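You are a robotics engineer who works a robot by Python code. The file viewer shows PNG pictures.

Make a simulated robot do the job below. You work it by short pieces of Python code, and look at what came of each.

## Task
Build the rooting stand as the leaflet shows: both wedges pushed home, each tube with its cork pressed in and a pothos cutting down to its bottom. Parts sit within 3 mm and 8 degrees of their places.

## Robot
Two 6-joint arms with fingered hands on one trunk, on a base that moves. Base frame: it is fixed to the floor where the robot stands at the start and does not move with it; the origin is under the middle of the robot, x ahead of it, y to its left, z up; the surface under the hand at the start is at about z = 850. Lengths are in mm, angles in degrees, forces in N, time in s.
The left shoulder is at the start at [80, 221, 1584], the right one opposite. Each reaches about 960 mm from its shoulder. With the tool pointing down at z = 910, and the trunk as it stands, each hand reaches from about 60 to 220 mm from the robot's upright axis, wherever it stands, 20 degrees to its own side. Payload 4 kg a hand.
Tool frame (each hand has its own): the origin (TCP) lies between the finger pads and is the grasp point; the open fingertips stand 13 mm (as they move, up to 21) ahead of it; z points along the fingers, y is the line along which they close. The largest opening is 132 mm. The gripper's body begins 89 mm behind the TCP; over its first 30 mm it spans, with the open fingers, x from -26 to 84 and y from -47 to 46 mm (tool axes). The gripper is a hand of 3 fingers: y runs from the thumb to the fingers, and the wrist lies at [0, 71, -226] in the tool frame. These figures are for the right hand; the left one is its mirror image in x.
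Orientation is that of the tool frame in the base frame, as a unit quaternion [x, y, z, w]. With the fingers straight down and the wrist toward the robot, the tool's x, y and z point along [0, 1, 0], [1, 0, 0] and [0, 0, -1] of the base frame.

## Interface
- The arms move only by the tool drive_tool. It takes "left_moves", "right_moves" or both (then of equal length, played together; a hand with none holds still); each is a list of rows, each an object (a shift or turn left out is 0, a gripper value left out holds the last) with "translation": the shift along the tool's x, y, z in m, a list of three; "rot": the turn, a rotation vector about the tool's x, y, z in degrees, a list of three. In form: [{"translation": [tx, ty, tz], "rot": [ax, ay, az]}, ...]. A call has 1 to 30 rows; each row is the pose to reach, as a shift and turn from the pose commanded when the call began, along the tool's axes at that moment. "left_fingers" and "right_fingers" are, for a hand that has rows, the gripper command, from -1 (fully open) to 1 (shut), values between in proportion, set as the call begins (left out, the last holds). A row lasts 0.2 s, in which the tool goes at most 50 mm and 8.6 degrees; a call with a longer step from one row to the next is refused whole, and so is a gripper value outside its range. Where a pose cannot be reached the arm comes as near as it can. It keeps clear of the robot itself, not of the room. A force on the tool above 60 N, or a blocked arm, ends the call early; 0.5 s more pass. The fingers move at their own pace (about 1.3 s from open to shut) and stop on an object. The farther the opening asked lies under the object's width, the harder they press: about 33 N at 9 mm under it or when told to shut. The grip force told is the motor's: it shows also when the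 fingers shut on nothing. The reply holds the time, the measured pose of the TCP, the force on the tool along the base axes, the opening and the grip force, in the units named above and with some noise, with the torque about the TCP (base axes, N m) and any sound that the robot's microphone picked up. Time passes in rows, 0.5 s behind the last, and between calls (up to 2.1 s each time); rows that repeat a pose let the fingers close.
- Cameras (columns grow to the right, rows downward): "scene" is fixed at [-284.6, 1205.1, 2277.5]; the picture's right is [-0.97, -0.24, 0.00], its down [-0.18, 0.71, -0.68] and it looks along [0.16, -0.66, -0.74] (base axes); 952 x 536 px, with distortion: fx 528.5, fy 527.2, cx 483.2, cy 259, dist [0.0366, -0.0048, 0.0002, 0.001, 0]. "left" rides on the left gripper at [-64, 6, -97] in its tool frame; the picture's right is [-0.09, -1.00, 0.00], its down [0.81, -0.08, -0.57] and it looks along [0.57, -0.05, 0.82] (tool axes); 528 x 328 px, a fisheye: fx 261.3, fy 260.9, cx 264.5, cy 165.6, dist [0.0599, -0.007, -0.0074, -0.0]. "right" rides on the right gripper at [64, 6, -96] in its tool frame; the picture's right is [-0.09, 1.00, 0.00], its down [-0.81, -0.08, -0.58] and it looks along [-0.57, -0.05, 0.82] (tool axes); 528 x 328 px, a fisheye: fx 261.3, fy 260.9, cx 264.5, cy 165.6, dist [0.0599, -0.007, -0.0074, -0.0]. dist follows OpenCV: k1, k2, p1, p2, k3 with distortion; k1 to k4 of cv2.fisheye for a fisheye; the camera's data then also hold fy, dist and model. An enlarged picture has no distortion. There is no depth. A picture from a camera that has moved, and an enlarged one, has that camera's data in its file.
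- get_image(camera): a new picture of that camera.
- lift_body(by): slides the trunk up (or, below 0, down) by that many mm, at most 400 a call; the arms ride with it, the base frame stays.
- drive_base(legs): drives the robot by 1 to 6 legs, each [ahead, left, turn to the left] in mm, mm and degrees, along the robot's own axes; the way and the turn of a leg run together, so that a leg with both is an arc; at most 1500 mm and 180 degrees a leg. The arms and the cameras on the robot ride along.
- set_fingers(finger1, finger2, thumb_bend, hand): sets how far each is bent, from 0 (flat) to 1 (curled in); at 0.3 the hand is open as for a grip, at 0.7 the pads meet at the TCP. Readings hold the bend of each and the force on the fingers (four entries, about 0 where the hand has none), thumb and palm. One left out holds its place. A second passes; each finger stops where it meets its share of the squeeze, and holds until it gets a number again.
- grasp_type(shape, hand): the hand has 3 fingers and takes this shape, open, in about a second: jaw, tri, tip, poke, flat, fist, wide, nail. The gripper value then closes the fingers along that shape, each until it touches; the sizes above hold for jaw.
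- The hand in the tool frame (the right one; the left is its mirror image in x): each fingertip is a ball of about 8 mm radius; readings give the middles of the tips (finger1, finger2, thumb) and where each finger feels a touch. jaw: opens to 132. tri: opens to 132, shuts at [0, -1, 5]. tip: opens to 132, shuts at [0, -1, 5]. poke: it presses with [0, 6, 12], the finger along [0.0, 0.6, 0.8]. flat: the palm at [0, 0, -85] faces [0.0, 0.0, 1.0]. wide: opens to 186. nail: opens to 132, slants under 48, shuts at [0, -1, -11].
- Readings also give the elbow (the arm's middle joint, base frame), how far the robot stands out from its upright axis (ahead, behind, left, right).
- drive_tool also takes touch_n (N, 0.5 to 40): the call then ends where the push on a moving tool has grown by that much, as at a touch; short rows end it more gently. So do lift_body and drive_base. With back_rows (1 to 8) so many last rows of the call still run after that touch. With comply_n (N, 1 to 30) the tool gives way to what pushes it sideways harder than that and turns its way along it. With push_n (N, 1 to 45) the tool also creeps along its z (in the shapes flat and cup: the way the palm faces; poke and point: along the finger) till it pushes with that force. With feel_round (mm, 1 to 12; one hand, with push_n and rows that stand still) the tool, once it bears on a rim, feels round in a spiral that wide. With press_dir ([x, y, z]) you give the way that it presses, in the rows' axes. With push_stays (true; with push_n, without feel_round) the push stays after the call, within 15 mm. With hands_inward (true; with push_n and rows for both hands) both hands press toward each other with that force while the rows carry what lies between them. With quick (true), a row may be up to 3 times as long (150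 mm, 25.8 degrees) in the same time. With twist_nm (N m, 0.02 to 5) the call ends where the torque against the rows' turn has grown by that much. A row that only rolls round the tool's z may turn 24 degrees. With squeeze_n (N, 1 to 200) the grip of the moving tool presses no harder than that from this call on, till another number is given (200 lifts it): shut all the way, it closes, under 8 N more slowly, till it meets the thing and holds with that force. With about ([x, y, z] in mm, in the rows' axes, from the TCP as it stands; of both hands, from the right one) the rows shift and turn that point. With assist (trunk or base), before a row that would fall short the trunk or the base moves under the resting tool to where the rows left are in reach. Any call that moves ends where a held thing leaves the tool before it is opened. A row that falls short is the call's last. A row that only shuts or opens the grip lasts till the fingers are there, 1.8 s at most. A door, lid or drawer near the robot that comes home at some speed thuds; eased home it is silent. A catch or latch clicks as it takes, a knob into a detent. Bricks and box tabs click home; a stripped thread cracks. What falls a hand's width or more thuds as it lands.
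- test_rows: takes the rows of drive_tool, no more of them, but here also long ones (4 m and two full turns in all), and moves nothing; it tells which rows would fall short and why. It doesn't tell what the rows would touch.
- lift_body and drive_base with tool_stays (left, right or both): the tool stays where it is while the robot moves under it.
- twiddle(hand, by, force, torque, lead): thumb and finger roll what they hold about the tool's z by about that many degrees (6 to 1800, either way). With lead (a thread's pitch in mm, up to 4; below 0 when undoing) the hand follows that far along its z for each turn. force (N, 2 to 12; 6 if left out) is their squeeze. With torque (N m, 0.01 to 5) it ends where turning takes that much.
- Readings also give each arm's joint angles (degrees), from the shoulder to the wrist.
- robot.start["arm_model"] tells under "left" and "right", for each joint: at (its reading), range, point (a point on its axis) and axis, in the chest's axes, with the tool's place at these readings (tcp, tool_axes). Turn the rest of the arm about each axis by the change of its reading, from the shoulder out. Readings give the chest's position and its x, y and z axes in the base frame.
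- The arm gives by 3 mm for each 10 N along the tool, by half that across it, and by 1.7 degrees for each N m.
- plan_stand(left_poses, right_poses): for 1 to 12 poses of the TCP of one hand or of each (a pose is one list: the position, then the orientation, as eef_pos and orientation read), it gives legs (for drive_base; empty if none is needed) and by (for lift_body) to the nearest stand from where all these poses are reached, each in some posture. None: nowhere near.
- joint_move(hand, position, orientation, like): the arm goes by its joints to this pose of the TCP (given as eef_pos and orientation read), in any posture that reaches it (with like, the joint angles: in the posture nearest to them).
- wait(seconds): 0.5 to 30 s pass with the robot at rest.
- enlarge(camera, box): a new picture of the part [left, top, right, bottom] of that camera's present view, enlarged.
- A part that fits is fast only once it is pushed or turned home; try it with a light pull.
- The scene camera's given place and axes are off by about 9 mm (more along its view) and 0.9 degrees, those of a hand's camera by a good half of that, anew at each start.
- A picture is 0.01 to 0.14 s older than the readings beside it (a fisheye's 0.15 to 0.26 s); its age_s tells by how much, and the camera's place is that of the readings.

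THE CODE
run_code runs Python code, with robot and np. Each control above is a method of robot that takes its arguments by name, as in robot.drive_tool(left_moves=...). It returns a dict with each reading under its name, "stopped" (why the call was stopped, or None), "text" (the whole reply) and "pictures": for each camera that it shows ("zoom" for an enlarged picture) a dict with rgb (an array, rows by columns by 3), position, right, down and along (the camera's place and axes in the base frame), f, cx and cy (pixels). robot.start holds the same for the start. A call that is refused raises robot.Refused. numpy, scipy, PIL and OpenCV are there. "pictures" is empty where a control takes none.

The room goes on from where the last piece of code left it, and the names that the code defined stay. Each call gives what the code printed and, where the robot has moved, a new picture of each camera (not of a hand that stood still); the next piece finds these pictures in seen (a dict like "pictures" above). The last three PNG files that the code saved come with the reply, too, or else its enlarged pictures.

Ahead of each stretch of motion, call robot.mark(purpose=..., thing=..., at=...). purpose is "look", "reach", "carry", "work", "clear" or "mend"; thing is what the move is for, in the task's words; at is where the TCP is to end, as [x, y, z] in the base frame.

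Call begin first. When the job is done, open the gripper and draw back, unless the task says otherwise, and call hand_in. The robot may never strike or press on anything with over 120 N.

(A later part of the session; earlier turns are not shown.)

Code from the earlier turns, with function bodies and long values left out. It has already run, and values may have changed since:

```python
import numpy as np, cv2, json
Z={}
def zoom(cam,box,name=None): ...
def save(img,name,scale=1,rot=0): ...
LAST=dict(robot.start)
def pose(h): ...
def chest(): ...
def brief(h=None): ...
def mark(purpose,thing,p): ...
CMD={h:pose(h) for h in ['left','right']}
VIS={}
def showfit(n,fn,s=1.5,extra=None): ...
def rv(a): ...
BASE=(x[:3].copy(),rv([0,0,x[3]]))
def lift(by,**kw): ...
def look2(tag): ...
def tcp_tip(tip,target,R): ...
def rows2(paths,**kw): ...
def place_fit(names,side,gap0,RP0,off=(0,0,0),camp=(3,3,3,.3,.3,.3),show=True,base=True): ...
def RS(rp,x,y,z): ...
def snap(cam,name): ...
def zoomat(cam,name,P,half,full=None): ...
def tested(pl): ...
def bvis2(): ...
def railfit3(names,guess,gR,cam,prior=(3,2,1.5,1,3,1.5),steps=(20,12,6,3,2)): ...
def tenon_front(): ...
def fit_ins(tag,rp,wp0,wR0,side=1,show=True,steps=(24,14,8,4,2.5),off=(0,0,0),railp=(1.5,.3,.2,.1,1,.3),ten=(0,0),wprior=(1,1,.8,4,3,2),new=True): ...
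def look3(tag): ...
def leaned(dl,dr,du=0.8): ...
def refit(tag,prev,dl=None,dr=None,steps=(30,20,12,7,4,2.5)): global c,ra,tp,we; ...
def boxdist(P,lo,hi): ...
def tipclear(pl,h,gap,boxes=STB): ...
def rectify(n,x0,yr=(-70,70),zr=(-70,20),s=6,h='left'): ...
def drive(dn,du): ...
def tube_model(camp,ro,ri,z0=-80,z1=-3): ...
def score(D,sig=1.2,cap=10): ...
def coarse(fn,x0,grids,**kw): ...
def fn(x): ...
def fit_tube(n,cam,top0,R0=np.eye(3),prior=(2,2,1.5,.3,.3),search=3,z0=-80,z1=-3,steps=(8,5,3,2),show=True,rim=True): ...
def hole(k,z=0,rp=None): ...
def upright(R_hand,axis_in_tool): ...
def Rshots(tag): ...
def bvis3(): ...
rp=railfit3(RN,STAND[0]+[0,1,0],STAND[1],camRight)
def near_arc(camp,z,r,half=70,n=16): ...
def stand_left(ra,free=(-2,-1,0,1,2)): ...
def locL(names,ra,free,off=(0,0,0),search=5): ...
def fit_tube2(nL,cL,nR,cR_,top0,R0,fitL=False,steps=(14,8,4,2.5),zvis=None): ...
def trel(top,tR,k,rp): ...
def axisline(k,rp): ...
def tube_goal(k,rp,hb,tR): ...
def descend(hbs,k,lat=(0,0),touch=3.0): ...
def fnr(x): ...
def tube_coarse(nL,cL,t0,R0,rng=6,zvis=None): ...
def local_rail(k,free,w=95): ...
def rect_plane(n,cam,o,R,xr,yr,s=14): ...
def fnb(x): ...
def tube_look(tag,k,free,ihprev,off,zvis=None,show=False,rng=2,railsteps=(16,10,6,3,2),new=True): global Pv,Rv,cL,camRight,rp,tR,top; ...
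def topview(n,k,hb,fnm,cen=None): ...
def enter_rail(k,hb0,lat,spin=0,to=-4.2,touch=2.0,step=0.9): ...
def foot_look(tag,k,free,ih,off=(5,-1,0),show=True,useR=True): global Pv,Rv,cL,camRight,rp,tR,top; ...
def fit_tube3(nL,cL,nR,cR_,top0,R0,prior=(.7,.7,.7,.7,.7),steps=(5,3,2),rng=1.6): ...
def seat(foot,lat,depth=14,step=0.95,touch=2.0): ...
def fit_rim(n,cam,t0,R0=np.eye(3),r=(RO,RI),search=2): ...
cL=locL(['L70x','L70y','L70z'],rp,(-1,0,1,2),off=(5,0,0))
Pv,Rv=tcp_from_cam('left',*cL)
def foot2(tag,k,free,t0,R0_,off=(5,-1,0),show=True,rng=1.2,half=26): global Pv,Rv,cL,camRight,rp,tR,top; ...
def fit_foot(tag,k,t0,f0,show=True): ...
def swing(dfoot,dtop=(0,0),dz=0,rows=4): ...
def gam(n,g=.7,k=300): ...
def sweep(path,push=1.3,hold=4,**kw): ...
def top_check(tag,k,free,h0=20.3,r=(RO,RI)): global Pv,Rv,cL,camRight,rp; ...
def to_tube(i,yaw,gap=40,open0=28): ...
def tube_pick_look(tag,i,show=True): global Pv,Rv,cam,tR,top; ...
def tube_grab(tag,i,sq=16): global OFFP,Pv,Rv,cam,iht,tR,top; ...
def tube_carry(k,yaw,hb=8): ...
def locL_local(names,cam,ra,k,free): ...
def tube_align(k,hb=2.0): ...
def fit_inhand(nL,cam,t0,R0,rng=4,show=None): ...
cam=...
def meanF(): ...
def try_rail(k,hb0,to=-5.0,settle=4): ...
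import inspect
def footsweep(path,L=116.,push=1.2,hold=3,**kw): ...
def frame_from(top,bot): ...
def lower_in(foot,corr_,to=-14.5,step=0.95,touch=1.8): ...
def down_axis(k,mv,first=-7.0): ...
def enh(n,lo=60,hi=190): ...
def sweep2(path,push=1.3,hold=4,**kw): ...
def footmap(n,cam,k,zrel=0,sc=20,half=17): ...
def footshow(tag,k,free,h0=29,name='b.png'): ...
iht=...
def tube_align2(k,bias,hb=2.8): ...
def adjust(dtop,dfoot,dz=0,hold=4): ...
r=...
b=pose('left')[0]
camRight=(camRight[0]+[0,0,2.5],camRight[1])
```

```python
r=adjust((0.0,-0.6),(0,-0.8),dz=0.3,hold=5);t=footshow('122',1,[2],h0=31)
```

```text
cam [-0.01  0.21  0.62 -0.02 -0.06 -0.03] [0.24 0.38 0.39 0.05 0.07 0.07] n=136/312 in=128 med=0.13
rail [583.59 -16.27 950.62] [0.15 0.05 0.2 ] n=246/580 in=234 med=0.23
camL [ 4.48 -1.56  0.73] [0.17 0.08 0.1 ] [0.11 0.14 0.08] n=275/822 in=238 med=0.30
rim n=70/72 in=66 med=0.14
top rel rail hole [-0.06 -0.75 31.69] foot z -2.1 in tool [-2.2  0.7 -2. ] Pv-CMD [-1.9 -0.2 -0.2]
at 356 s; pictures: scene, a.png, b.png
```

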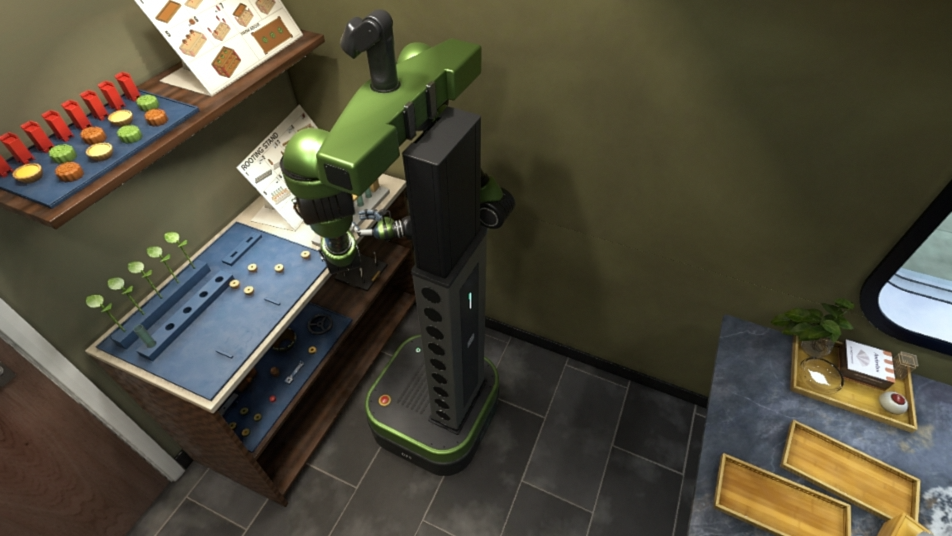

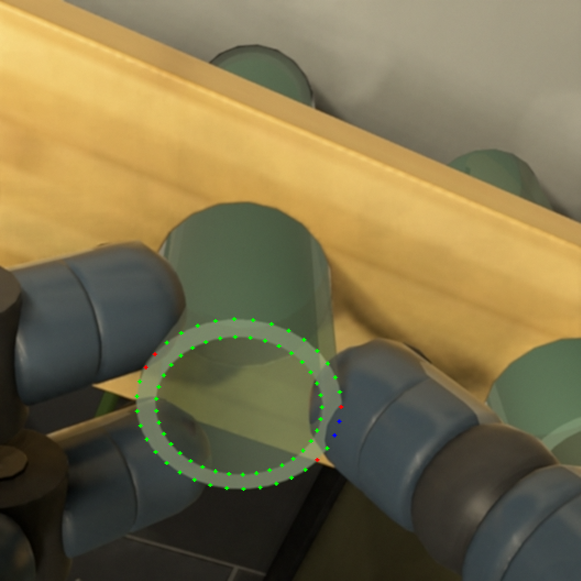

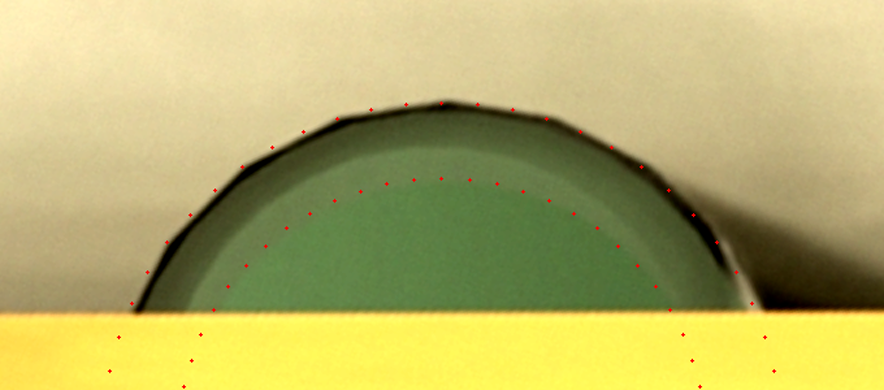

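```python
def trunk_down(by,touch=2.0):
    global camRight
    b=pose('left')[0];c=chest()[0][2];lift(-by,touch_n=touch);d=pose('left')[0]-b;camRight=(camRight[0]+[0,0,chest()[0][2]-c],camRight[1])
    print('went',d.round(2),LAST['stopped'] if 'stopped' in LAST else None);return d[2]
mark('carry','tube 4',hole(1,20,rp))
dz=trunk_down(12);t=footshow('123',1,[2],h0=31.7+dz)
```

```text
>> ['stopped: the force on the tool changed by as much as was asked; the commanded pose is now the measured one']
left t356.7 p [580.49  36.25 980.1 ] y [-0.32  0.95 -0.01] z [ 0.   -0.01 -1.  ] F [ 0.12 -0.08  1.  ] gap 18.7 gf 16.0 q [-44.2  17.2  96.3  18.3 -76.9 154.2]
right t356.7 p [483.74  65.3  945.9 ] y [-0. -1.  0.] z [ 1.   -0.   -0.06] F [-0.49  0.41  0.4 ] gap 35.1 gf 0.1 q [  1.7 -45.3 106.2 115.9 -47.5 -35.8]
[ 137.17  217.71 1451.1 ] [-706.0, 134.0]
went [ 0.75 -0.16 -1.2 ] the force on the tool changed by as much as was asked; the commanded pose is now the measured one
cam [-0.6  -0.3  -3.17  0.04  0.06  0.04] [0.25 0.38 0.4  0.05 0.07 0.07] n=133/312 in=126 med=0.13
rail [583.44 -16.3  950.84] [0.2  0.15 0.24] n=243/580 in=228 med=0.24
camL [ 2.56 -0.9   0.09] [ 0.25 -0.16  0.1 ] [0.11 0.14 0.09] n=274/822 in=222 med=0.30
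rim n=70/72 in=68 med=0.16
top rel rail hole [-0.19 -0.63 29.15] foot z -4.4 in tool [-2.1  0.7 -2.1] Pv-CMD [-2.1 -0.1 -0.6]
at 357 s; pictures: scene, right, a.png, b.png
```

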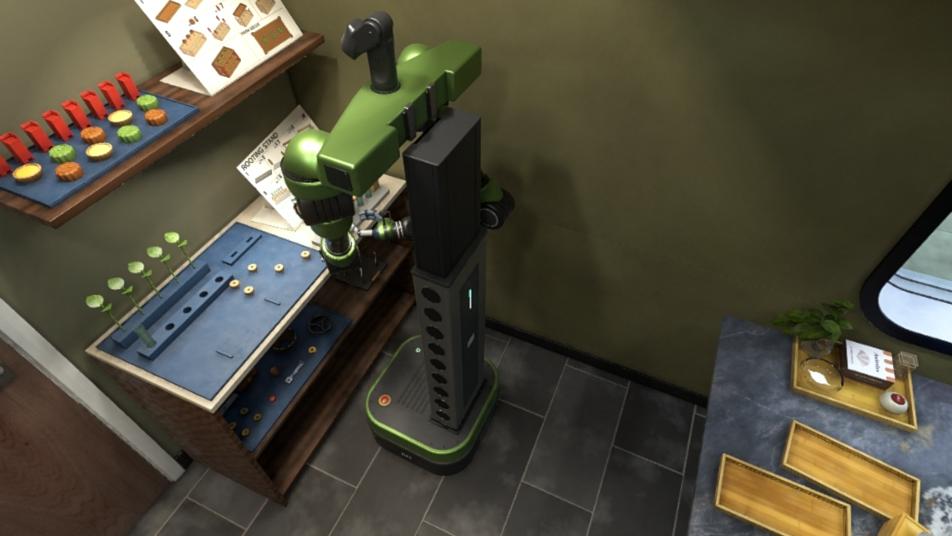

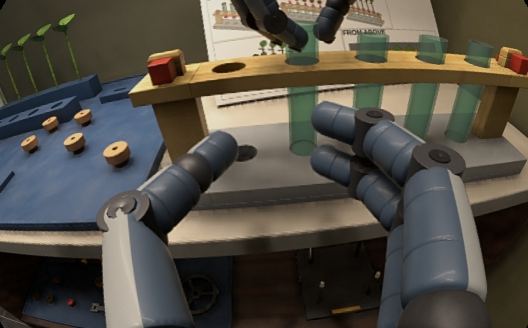

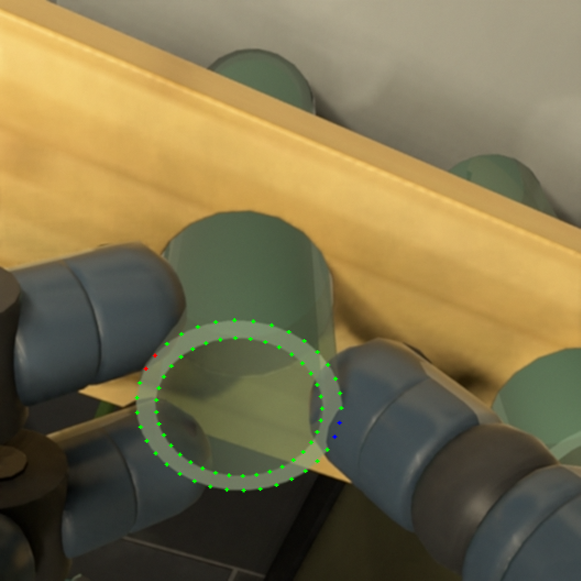

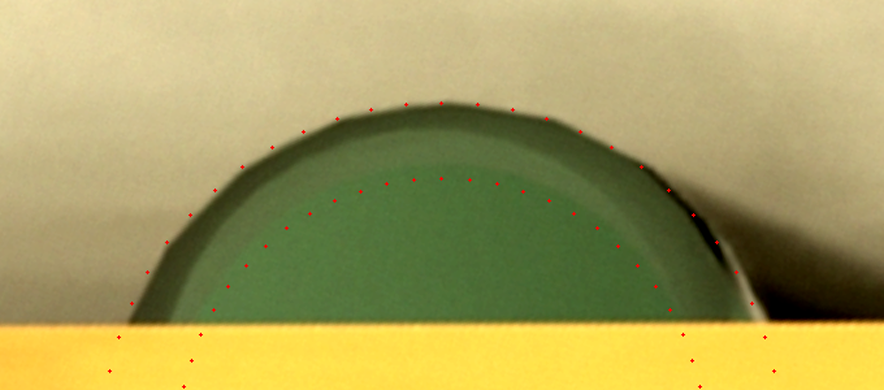

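```python
def twist_in(bias,tw=(6,12,6,0,-6,-12,-6,0),push=1.0,hold=3,Lf=116.,ctr=None):
    p0,R0=CMD['left'];c=p0+R0@(np.array([-2.1,0.7,0]) if ctr is None else ctr);f=np.array([bias[0],bias[1],0.]);Rb=rv(np.degrees(np.cross([0,0,-1.],f)/Lf));W=[(p0,Rb@R0)]
    for a in tw:
        dR=rv([0,0,a]);W.append((c+dR@(p0-c),Rb@dR@R0))
    b=pose('left')[0];r=rows2({'left':W+[W[-1]]*hold},push_n=push);brief('left');d=pose('left')[0]-b
    CMD['left']=(W[-1][0]+[0,0,d[2]],W[-1][1]);print('moved',d.round(1));return d[2]
dz=twist_in((-1.3,-0.4),tw=(4,8,4,0,-4,-8,-4,0))
t=footshow('124',1,[2],h0=29.2+dz)
```

```text
left t359.2 p [579.64  36.39 974.3 ] y [-0.31  0.95 -0.01] z [-0.01 -0.02 -1.  ] F [-1.14  0.59 -0.5 ] gap 18.7 gf 16.0 q [-43.9  17.2  95.5  19.1 -76.4 154.1]
moved [-0.8  0.1 -5.8]
cam [ 0.86  0.53  2.37 -0.06 -0.08 -0.05] [0.25 0.39 0.4  0.06 0.07 0.07] n=137/312 in=126 med=0.13
rail [583.58 -16.2  950.59] [0.12 0.01 0.16] n=244/580 in=233 med=0.25
camL [ 4.59 -1.82 -0.06] [ 0.1   0.05 -0.12] [0.1  0.12 0.08] n=266/822 in=229 med=0.28
rim n=70/72 in=67 med=0.17
top rel rail hole [ 0.58 -0.84 25.61] foot z -8.3 in tool [-2.5  0.7 -2.5] Pv-CMD [-1.6 -0.3  1. ]
at 359 s; pictures: scene, left, a.png, b.png
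```

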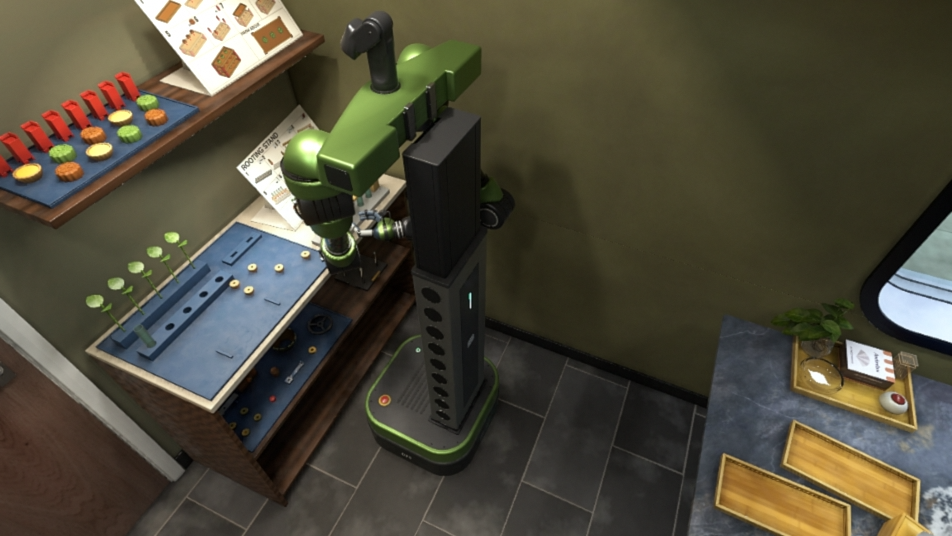

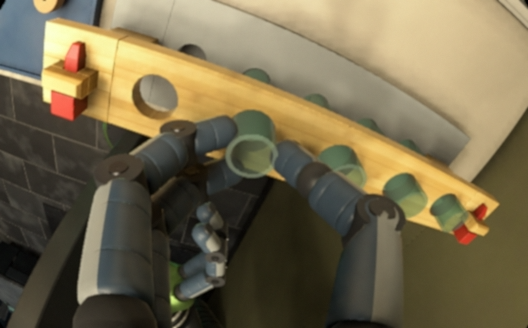

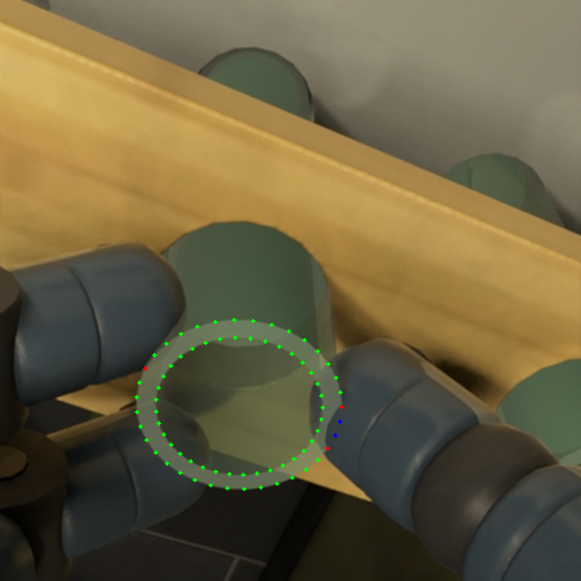

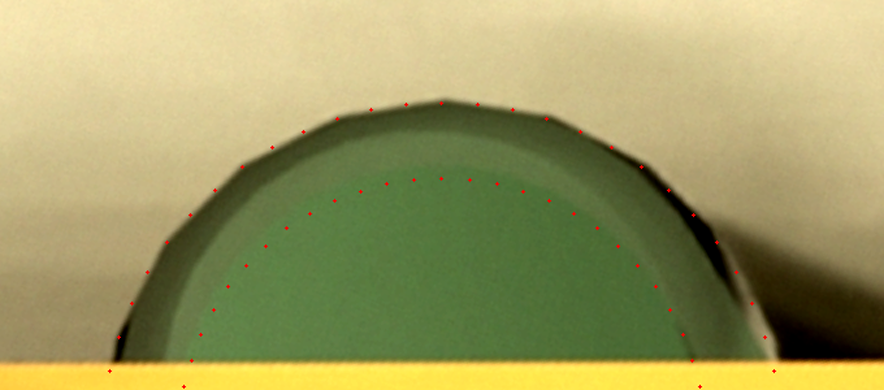

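```python
p0,R0=CMD['left'];W=[(p0+[-0.3,0.5,-dz_],R0) for dz_ in (1.5,3.0,4.3,5.3,6.0,6.6)]
r=rows2({'left':W+[W[-1]]},touch_n=2.5);print(r['stopped'])
if r['stopped']: CMD['left']=(p0+[-0.3,0.5,-5.8],R0)
brief('left');t=top_check('125',1,[2])
```

```text
None
left t360.8 p [579.41  36.55 970.5 ] y [-0.31  0.95 -0.01] z [-0.01 -0.02 -1.  ] F [0.  0.  1.7] gap 19.0 gf 15.6 q [-43.9  16.9  95.   19.2 -75.6 153.8]
cam [ 0.06  0.03  0.24  0.    0.05 -0.  ] [0.25 0.38 0.4  0.06 0.07 0.07] n=133/312 in=124 med=0.13
rail [583.56 -16.17 950.64] [0.12 0.05 0.15] n=237/580 in=224 med=0.27
camL [ 4.77 -0.59  0.72] [0.   0.11 0.16] [0.1  0.13 0.08] n=260/822 in=224 med=0.28
rim n=70/72 in=68 med=0.15
top rel rail hole [ 0.12  0.27 19.72] foot z -14.1 in tool [-2.5  1.  -2.8] Pv-CMD [-1.7  0.1  1.5]
at 361 s; pictures: scene, left, a.png
```

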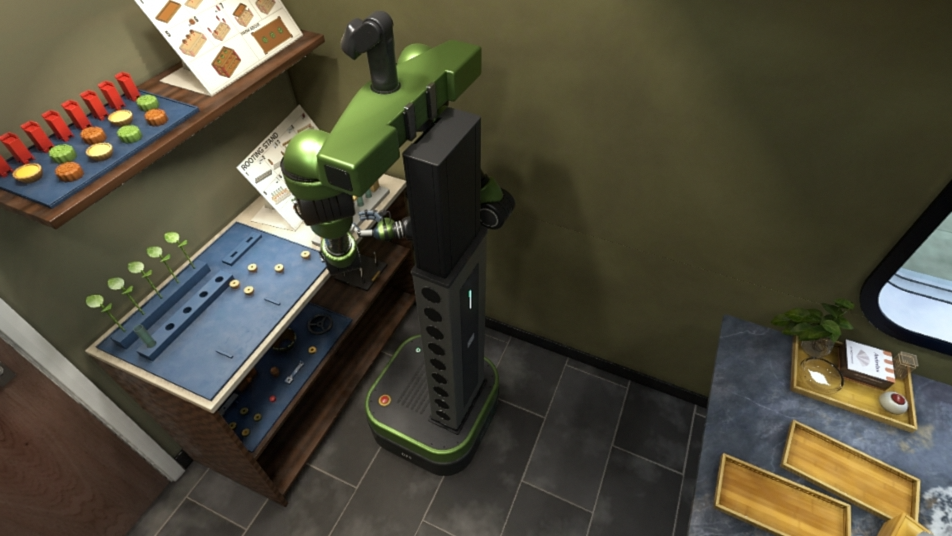

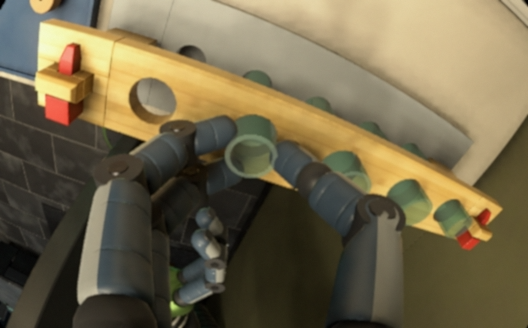

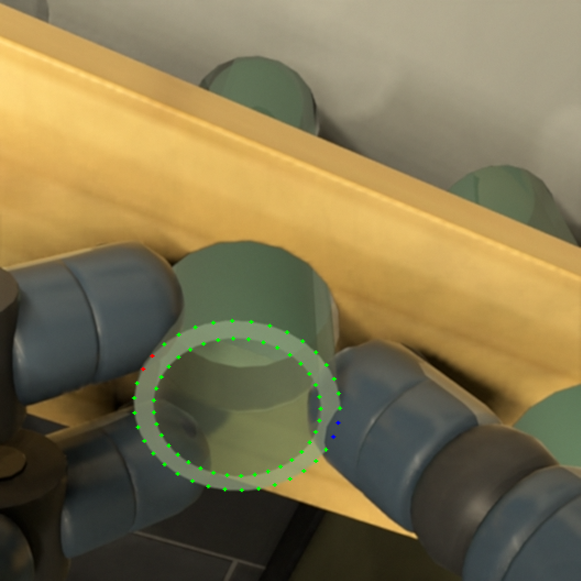

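```python
mark('clear','tube 4',CMD['left'][0]+[0,0,34])
r=to_tube(4,130);tube_pick_look('126',4)
```

```text
first rows [[0.0, 0.0, 15.8], [4.0, 21.1, 35.8], [11.7, 61.1, 39.2]] last [[-30.9, -91.8, 39.1], [-17.9, -53.2, 36.8], [-4.9, -14.6, 33.6], [-0.6, -1.9, 10.9], [0.0, 0.0, 0.0]]
left t367.9 p [763.08 744.11 972.5 ] y [-0.64  0.77 -0.01] z [ 0.   -0.01 -1.  ] F [ 0.7   1.06 -0.2 ] gap 39.3 gf 0.0 q [ 35.6  40.2  57.9  40.6 -93.4  98.7]
tube top [759.86 742.16 968.3 ] axis [0. 0. 1.] [0.09 0.08 0.2  0.12 0.12] n=50/100 in=38 med=0.27
in tool [ 0.65 -1.48  3.3 ] CMD-Pv [ 9.3 -0.7  4. ]
at 368 s; pictures: scene, left, a.png
```

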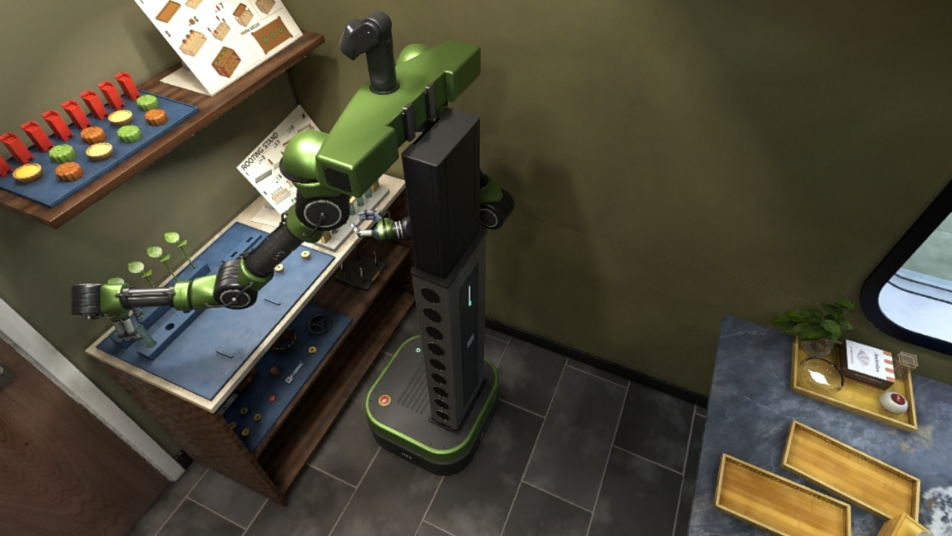

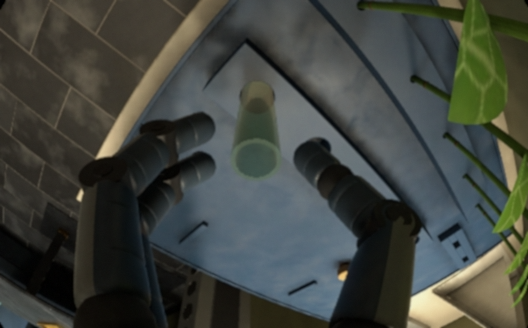

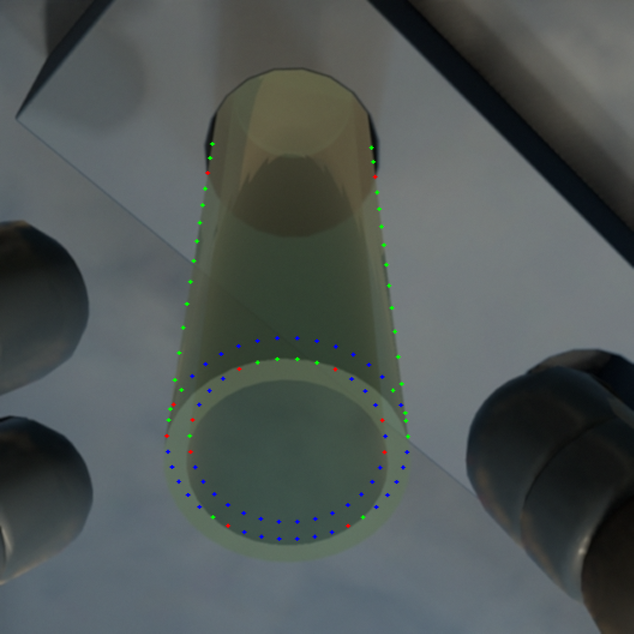

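```python
top,tR=fit_tube('L126',cam,Pv+Rv@np.array([0.8,-1.5,-1.0]),search=1.5,show=True);print('in tool',(Rv.T@(top-Pv)).round(2))
```

```text
tube top [759.73 742.04 972.09] axis [0. 0. 1.] [0.05 0.05 0.09 0.08 0.08] n=100/100 in=98 med=0.13
in tool [ 0.85 -1.53 -0.48]
at 368 s; pictures: a.png
```

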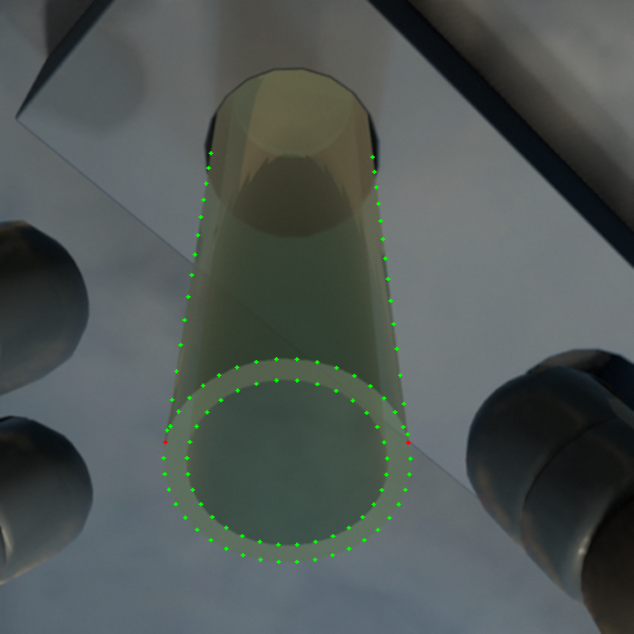

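```python
ok=tube_grab('127',4);print(ok)
if ok:
    iht=(iht[0],rv([0,0.8,0])@np.array([[1,0,0],[0,-1,0],[0,0,-1.]]));print(iht[1][:,2])
    OFFS=np.array([1.0,0,0]);r=tube_carry(2,90.6,hb=9)
    ih=tube_look('128',2,[],iht,(5,-2,1),show=True,rng=4)
```

```text
left t369.4 p [764.61 740.54 972.4 ] y [-0.64  0.77 -0.01] z [ 0.   -0.01 -1.  ] F [-0.22  0.57  0.8 ] gap 17.3 gf 16.1 q [ 35.2  40.   58.2  40.5 -93.2  99.1]
[[-11.7, 15.0, 4.8], [11.2, 14.1, 5.3], [-0.1, -16.8, 3.0]] [9.0, 7.6, 0.0, 0.0, 15.1, 0.0]
tube top [760.91 740.   971.31] axis [0. 0. 1.] [0.1  0.09 0.2  0.14 0.23] n=77/100 in=58 med=0.54
in tool [-0.22  0.08 -0.09] [ 0.   -0.01 -1.  ]
True
[-0.01  0.   -1.  ]
first rows [[0.0, 0.0, 15.7], [-0.3, -1.4, 49.9], [-8.2, -34.8, 66.2]] last [[55.2, 96.4, 16.2], [39.3, 59.0, 17.3], [16.7, 25.1, 16.6], [2.0, 3.9, 10.1], [0.0, 0.0, 0.0]]
left t375.0 p [ 579.35   95.5  1077.8 ] y [-0.01  1.   -0.01] z [ 0.02 -0.01 -1.  ] F [ 0.41 -0.53 -0.4 ] gap 16.3 gf 11.5 q [ -37.2   20.   110.3   30.8 -100.4  141.4]
cam [ 0.13 -0.06  0.06  0.01  0.03  0.01] [0.25 0.38 0.4  0.06 0.07 0.07] n=134/312 in=126 med=0.12
rail [583.51 -16.24 950.68] [0.14 0.1  0.17] n=246/580 in=234 med=0.24
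camL [ 5.58 -4.85  2.2 ] [0.46 0.2  0.02] [0.23 0.42 0.23] n=290/738 in=259 med=0.21
 local [-0.02  0.25  0.01 -0.    0.01  0.09] n=168/248 in=152 med=0.21
tube [-0.07  0.04 -0.47  0.3  -0.06  0.01] [0.03 0.03 0.05 0.02 0.03 0.05] n=159/300 in=108 med=0.55 L 116.17127160443854
bottom rel rail hole [ 4.02 -0.63 10.71] top [  0.32  -2.12 126.8 ] base hole rel rail hole [  0.83  -0.6  -82.54]
Pv-CMD [-1.1 -2.3  2.2] in tool [-0.64  0.12  0.38] [ 0.02 -0.01 -1.  ]
at 375 s; pictures: scene, left, b.png, a.png, c.png
```

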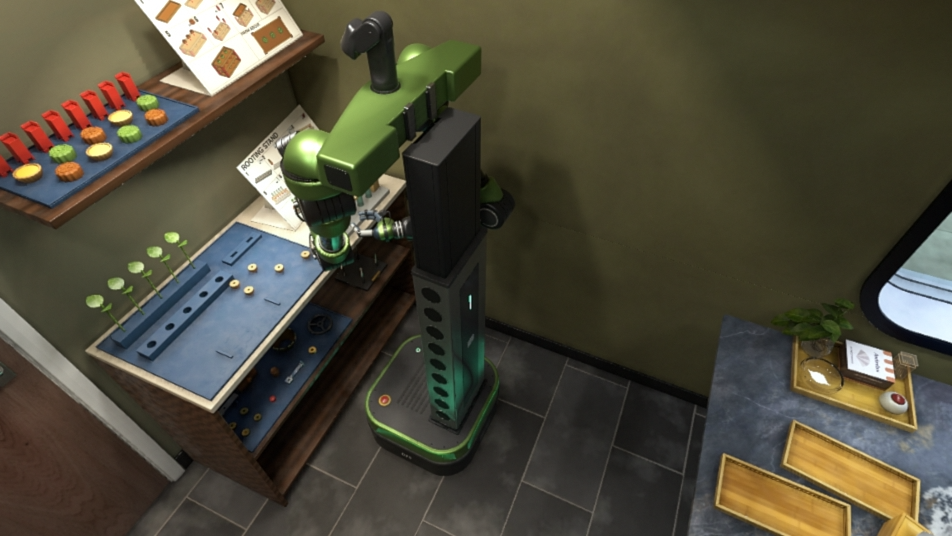

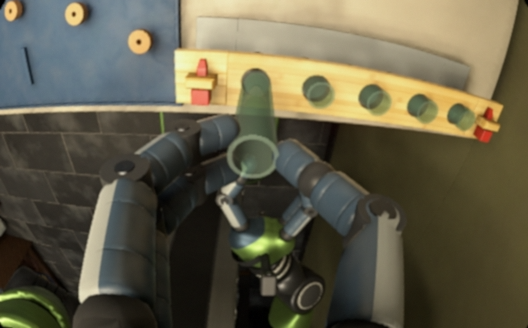

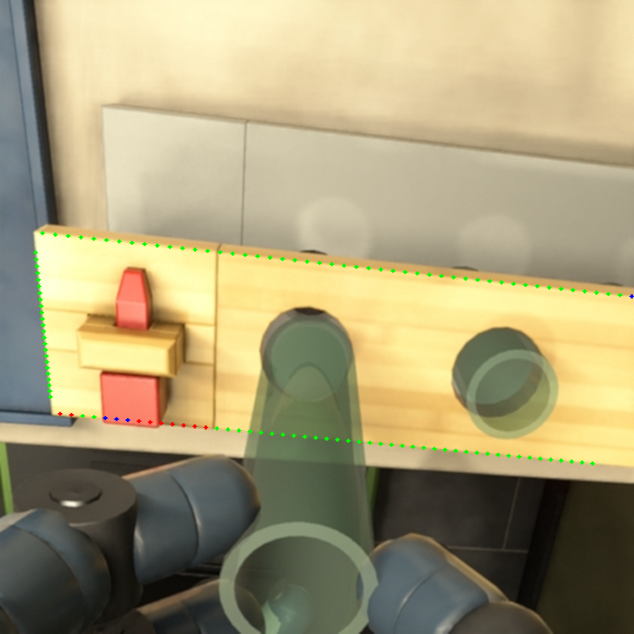

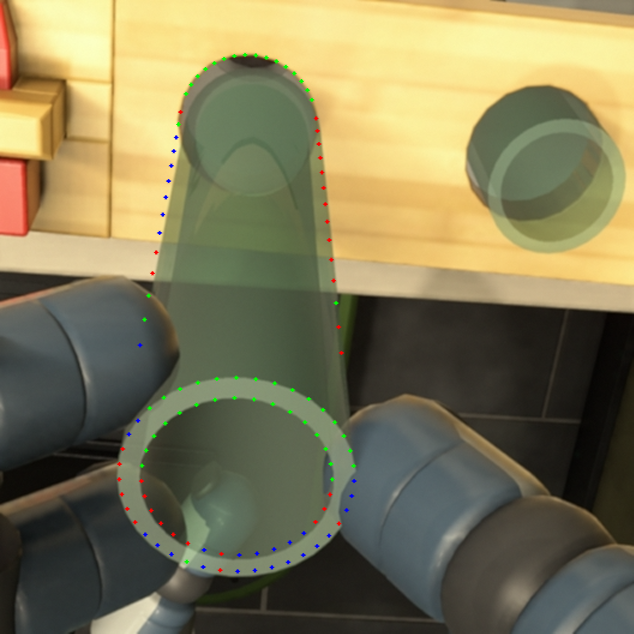

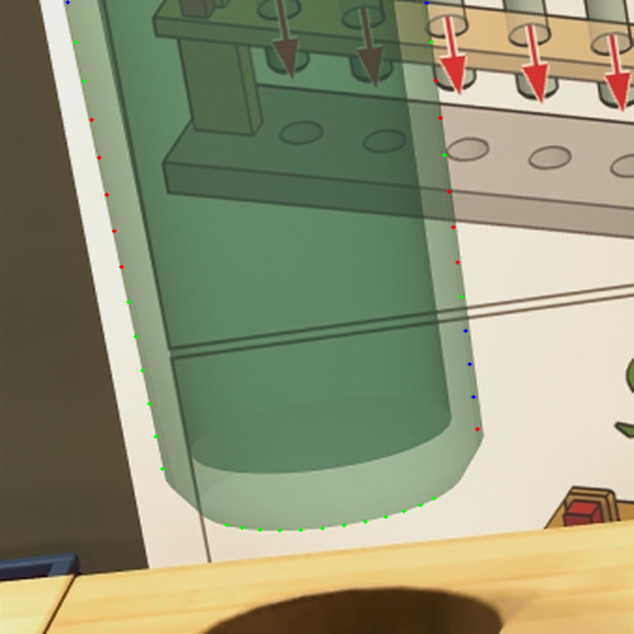

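```python
t=fit_rim('L128',cL,Pv+Rv@np.array([-1.5,0.2,-2.0]),search=1.5);VIS.clear();print(Rv.T@(t-Pv))
ih0=(Rv.T@(t-Pv),rv([0,1.0,0])@np.array([[1,0,0],[0,-1,0],[0,0,-1.]]))
R0_=frame_from(t,hole(2,8,rp)+[-0.5,-0.6,0])
top,tR,_=fit_tube2('L128',cL,['R128','R128a'],camRight,t,R0_,steps=(8,5,3,2));showfit('L128','a.png',1.2);showfit('R128','c.png',1.2);VIS.clear();trel(top,tR,2,rp)
ih=(Rv.T@(top-Pv),Rv.T@tR);print(ih[0],ih[1][:,2])
```

```text
rim n=69/72 in=67 med=0.24
[-1.17  0.13 -0.89]
tube [-0.3  -0.01 -0.48 -0.24 -0.53  0.03] [0.03 0.02 0.05 0.02 0.04 0.05] n=169/300 in=147 med=0.31 L 116.1924220437559
bottom rel rail hole [ 0.3  -1.15 11.44] top [  0.53  -2.12 127.59] base hole rel rail hole [  0.83  -0.6  -82.54]
[-0.87  0.12 -0.41] [-0.02 -0.01 -1.  ]
at 375 s; pictures: a.png, c.png
```

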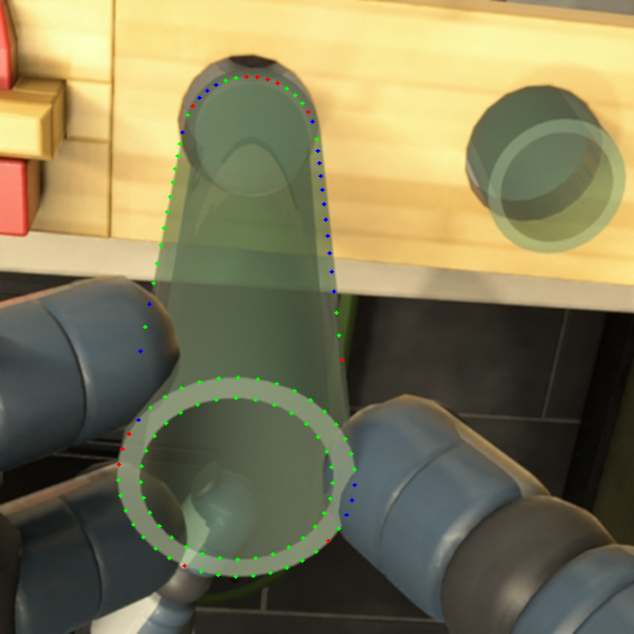

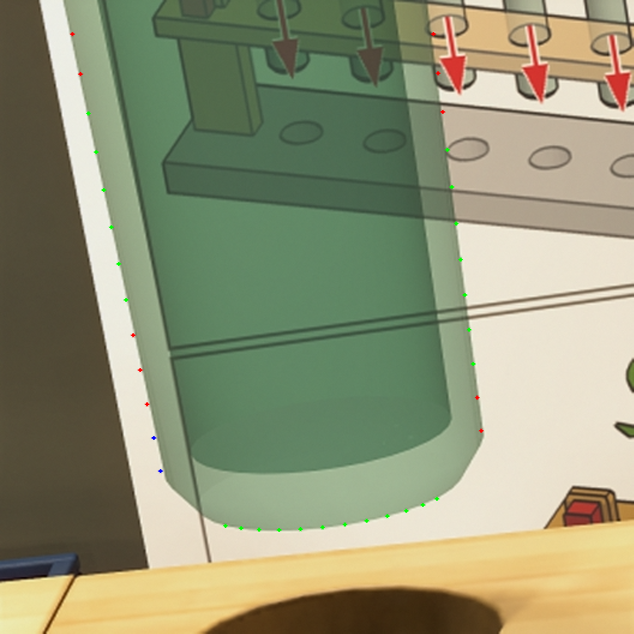

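```python
r=tube_align2(2,(-0.6,-2.4),hb=3.5);brief('left');print(LAST['left_fingertips'],LAST['left_finger forces'])
ih=tube_look('129',2,[],ih,(5,-3,1),show=True,rng=0)
```

```text
move [-2.38  0.58 -7.94]
left t376.9 p [ 576.8    96.51 1070.3 ] y [-0.01  1.   -0.02] z [ 0.03 -0.02 -1.  ] F [-0.33  0.14 -0.8 ] gap 16.3 gf 11.9 q [-37.3  18.4 111.   30.7 -98.6 140.5]
[[-11.7, 15.0, 4.8], [11.2, 15.0, 4.9], [0.1, -17.6, 3.4]] [6.5, 5.1, 0.1, 0.0, 10.0, 0.1]
cam [-0.04  0.01  0.05  0.    0.    0.01] [0.25 0.38 0.39 0.05 0.07 0.07] n=137/312 in=127 med=0.12
rail [583.51 -16.24 950.7 ] [0.14 0.1  0.18] n=246/580 in=233 med=0.25
camL [ 5.25 -3.41  2.34] [ 0.46  0.17 -0.03] [0.21 0.39 0.22] n=291/738 in=262 med=0.22
 local [-0.02  0.25  0.01 -0.    0.01  0.09] n=172/248 in=151 med=0.29
tube [ 0.02 -0.03  0.07  0.09 -0.02  0.03] [0.03 0.02 0.05 0.02 0.04 0.05] n=184/300 in=152 med=0.32 L 116.18488280407362
bottom rel rail hole [-0.63 -0.59  2.92] top [ -2.21  -0.2  119.07] base hole rel rail hole [  0.85  -0.61 -82.56]
Pv-CMD [-1.5 -0.9  1.6] in tool [-0.89  0.09 -0.47] [-0.02 -0.01 -1.  ]
at 377 s; pictures: scene, left, b.png, a.png, c.png
```

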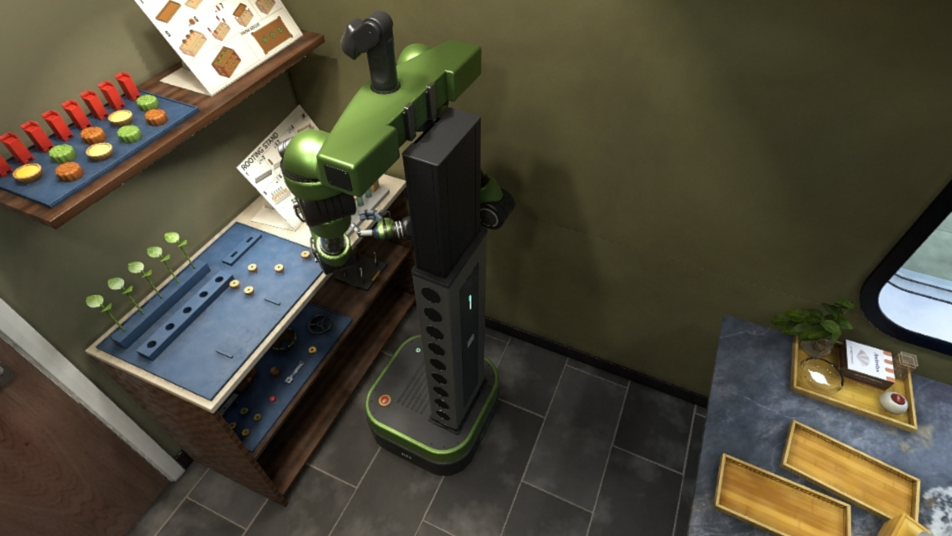

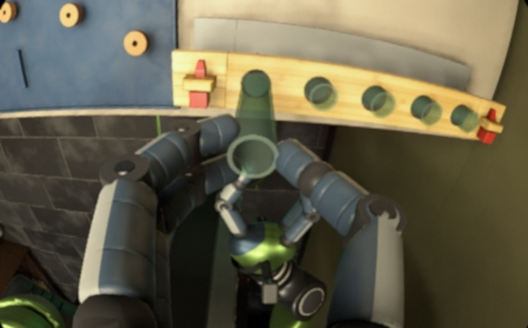

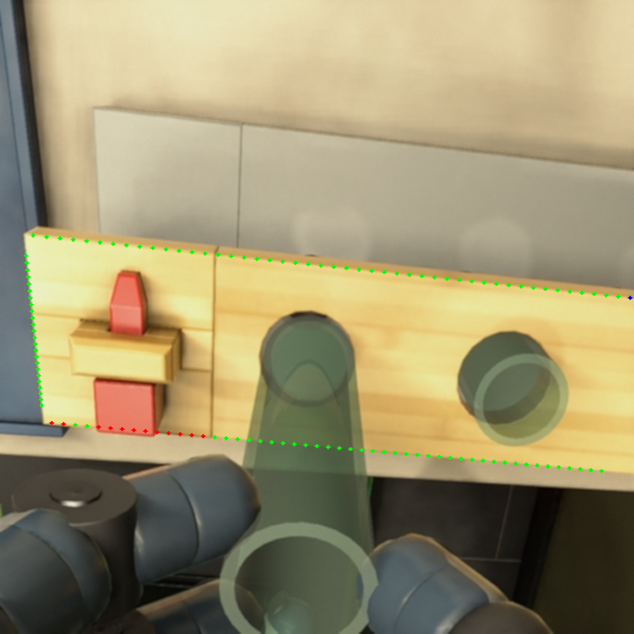

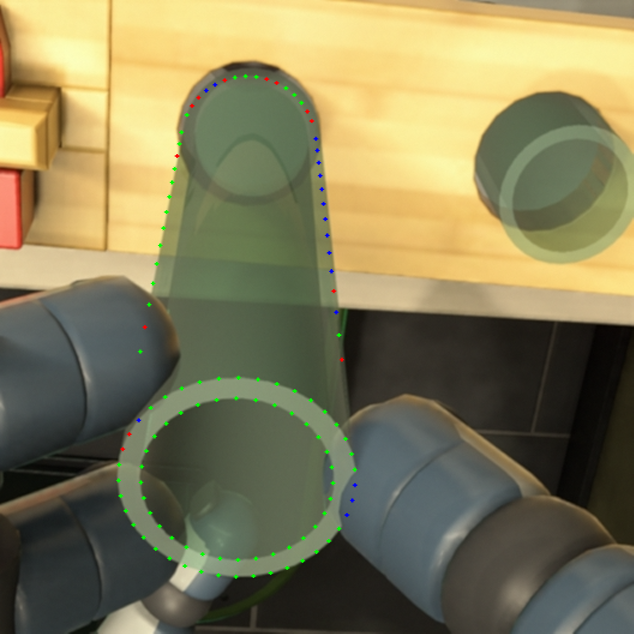

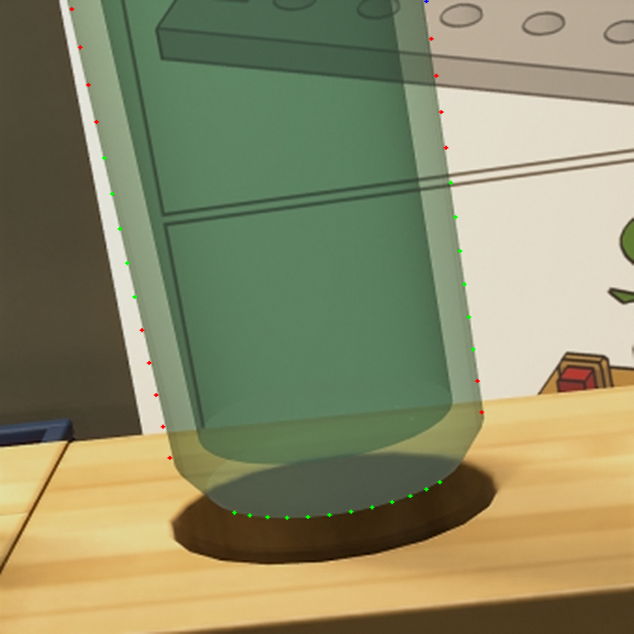

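```python
bot=hole(2,0,rp)+rp[1]@np.array([0.5,-0.45,2.9]);top=hole(2,0,rp)+rp[1]@np.array([-2.0,0.3,119.05]);tR=frame_from(top,bot)
mv,ok=try_rail(2,2.0,to=-6.0,settle=3);print(ok);brief('left')
zoomat('right','R130',hole(2,0,rp),24);Z['L130']=zoom('left',[230,60,290,120])
```

```text
dF [ 0.01 -0.35 -0.48] [[-11.7, 15.0, 4.8], [11.2, 15.0, 4.9], [0.1, -17.6, 3.4]]
True
left t379.7 p [ 577.49   95.63 1061.3 ] y [-0.01  1.   -0.02] z [ 0.02 -0.02 -1.  ] F [-0.41  0.02 -1.2 ] gap 16.3 gf 11.3 q [-36.9  17.9 110.   31.2 -97.6 139.9]
at 380 s; pictures: scene, left, 1078_zoom.png, 1079_zoom.png
```

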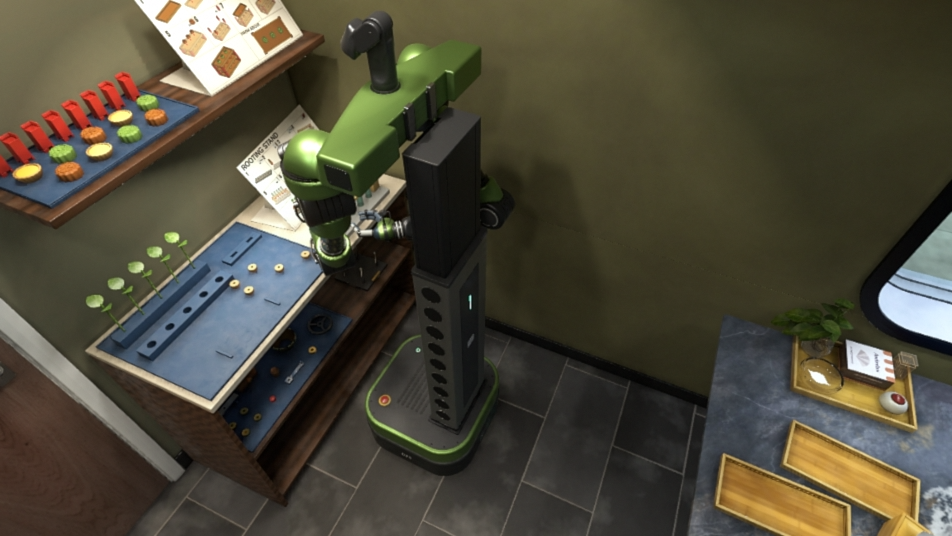

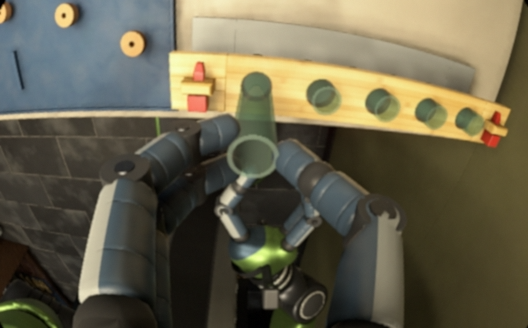

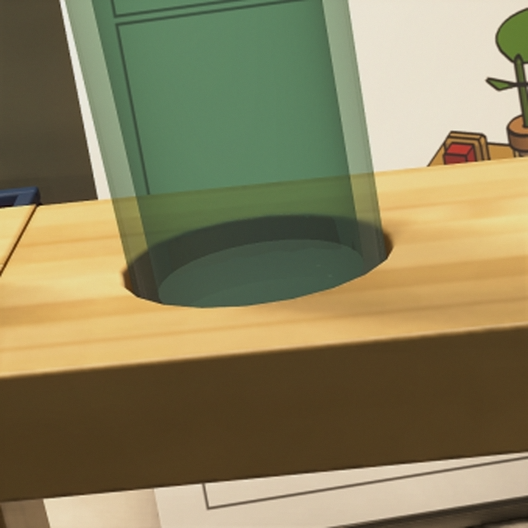

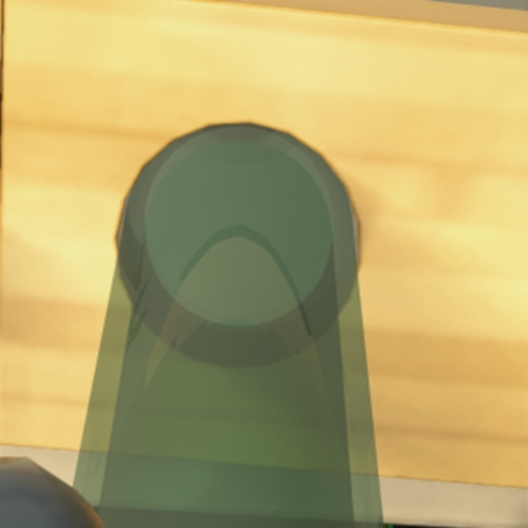

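```python
ih=(Rv.T@(top-Pv),Rv.T@tR)
if down_axis(2,mv,-7.5): foot=foot_look('131',2,[],ih,off=(5,-2,1),useR=True)
```

```text
left t384.3 p [579.16  96.99 989.1 ] y [-0.01  1.   -0.02] z [ 0.02 -0.02 -1.  ] F [-0.59  0.9   0.1 ] gap 16.4 gf 10.8 q [-36.9  13.1 103.4  30.9 -87.8 134.1]
None
cam [-0.13  0.03  0.05 -0.   -0.01  0.01] [0.25 0.38 0.39 0.05 0.07 0.07] n=135/312 in=128 med=0.14
rail [583.47 -16.22 950.73] [0.15 0.08 0.18] n=246/580 in=230 med=0.22
camL [ 4.45 -2.95  0.85] [ 0.54  0.14 -0.02] [0.15 0.28 0.15] n=243/738 in=215 med=0.29
foot by left only [0.05 0.43 3.42]
tube [ 0.   0.   0.   0.1 -1.2] [-0.13 -0.73  0.43  0.44 -0.88] [0.03 0.02 0.04 0.02 0.04] n=123/146 in=106 med=0.29
foot rel base hole [1.7  0.59 3.89] at rail [ 0.25 -0.02  0.01] Pv-CMD [-1.9 -0.5  0.7]
at 384 s; pictures: scene, left, b.png, a.png, c.png
```

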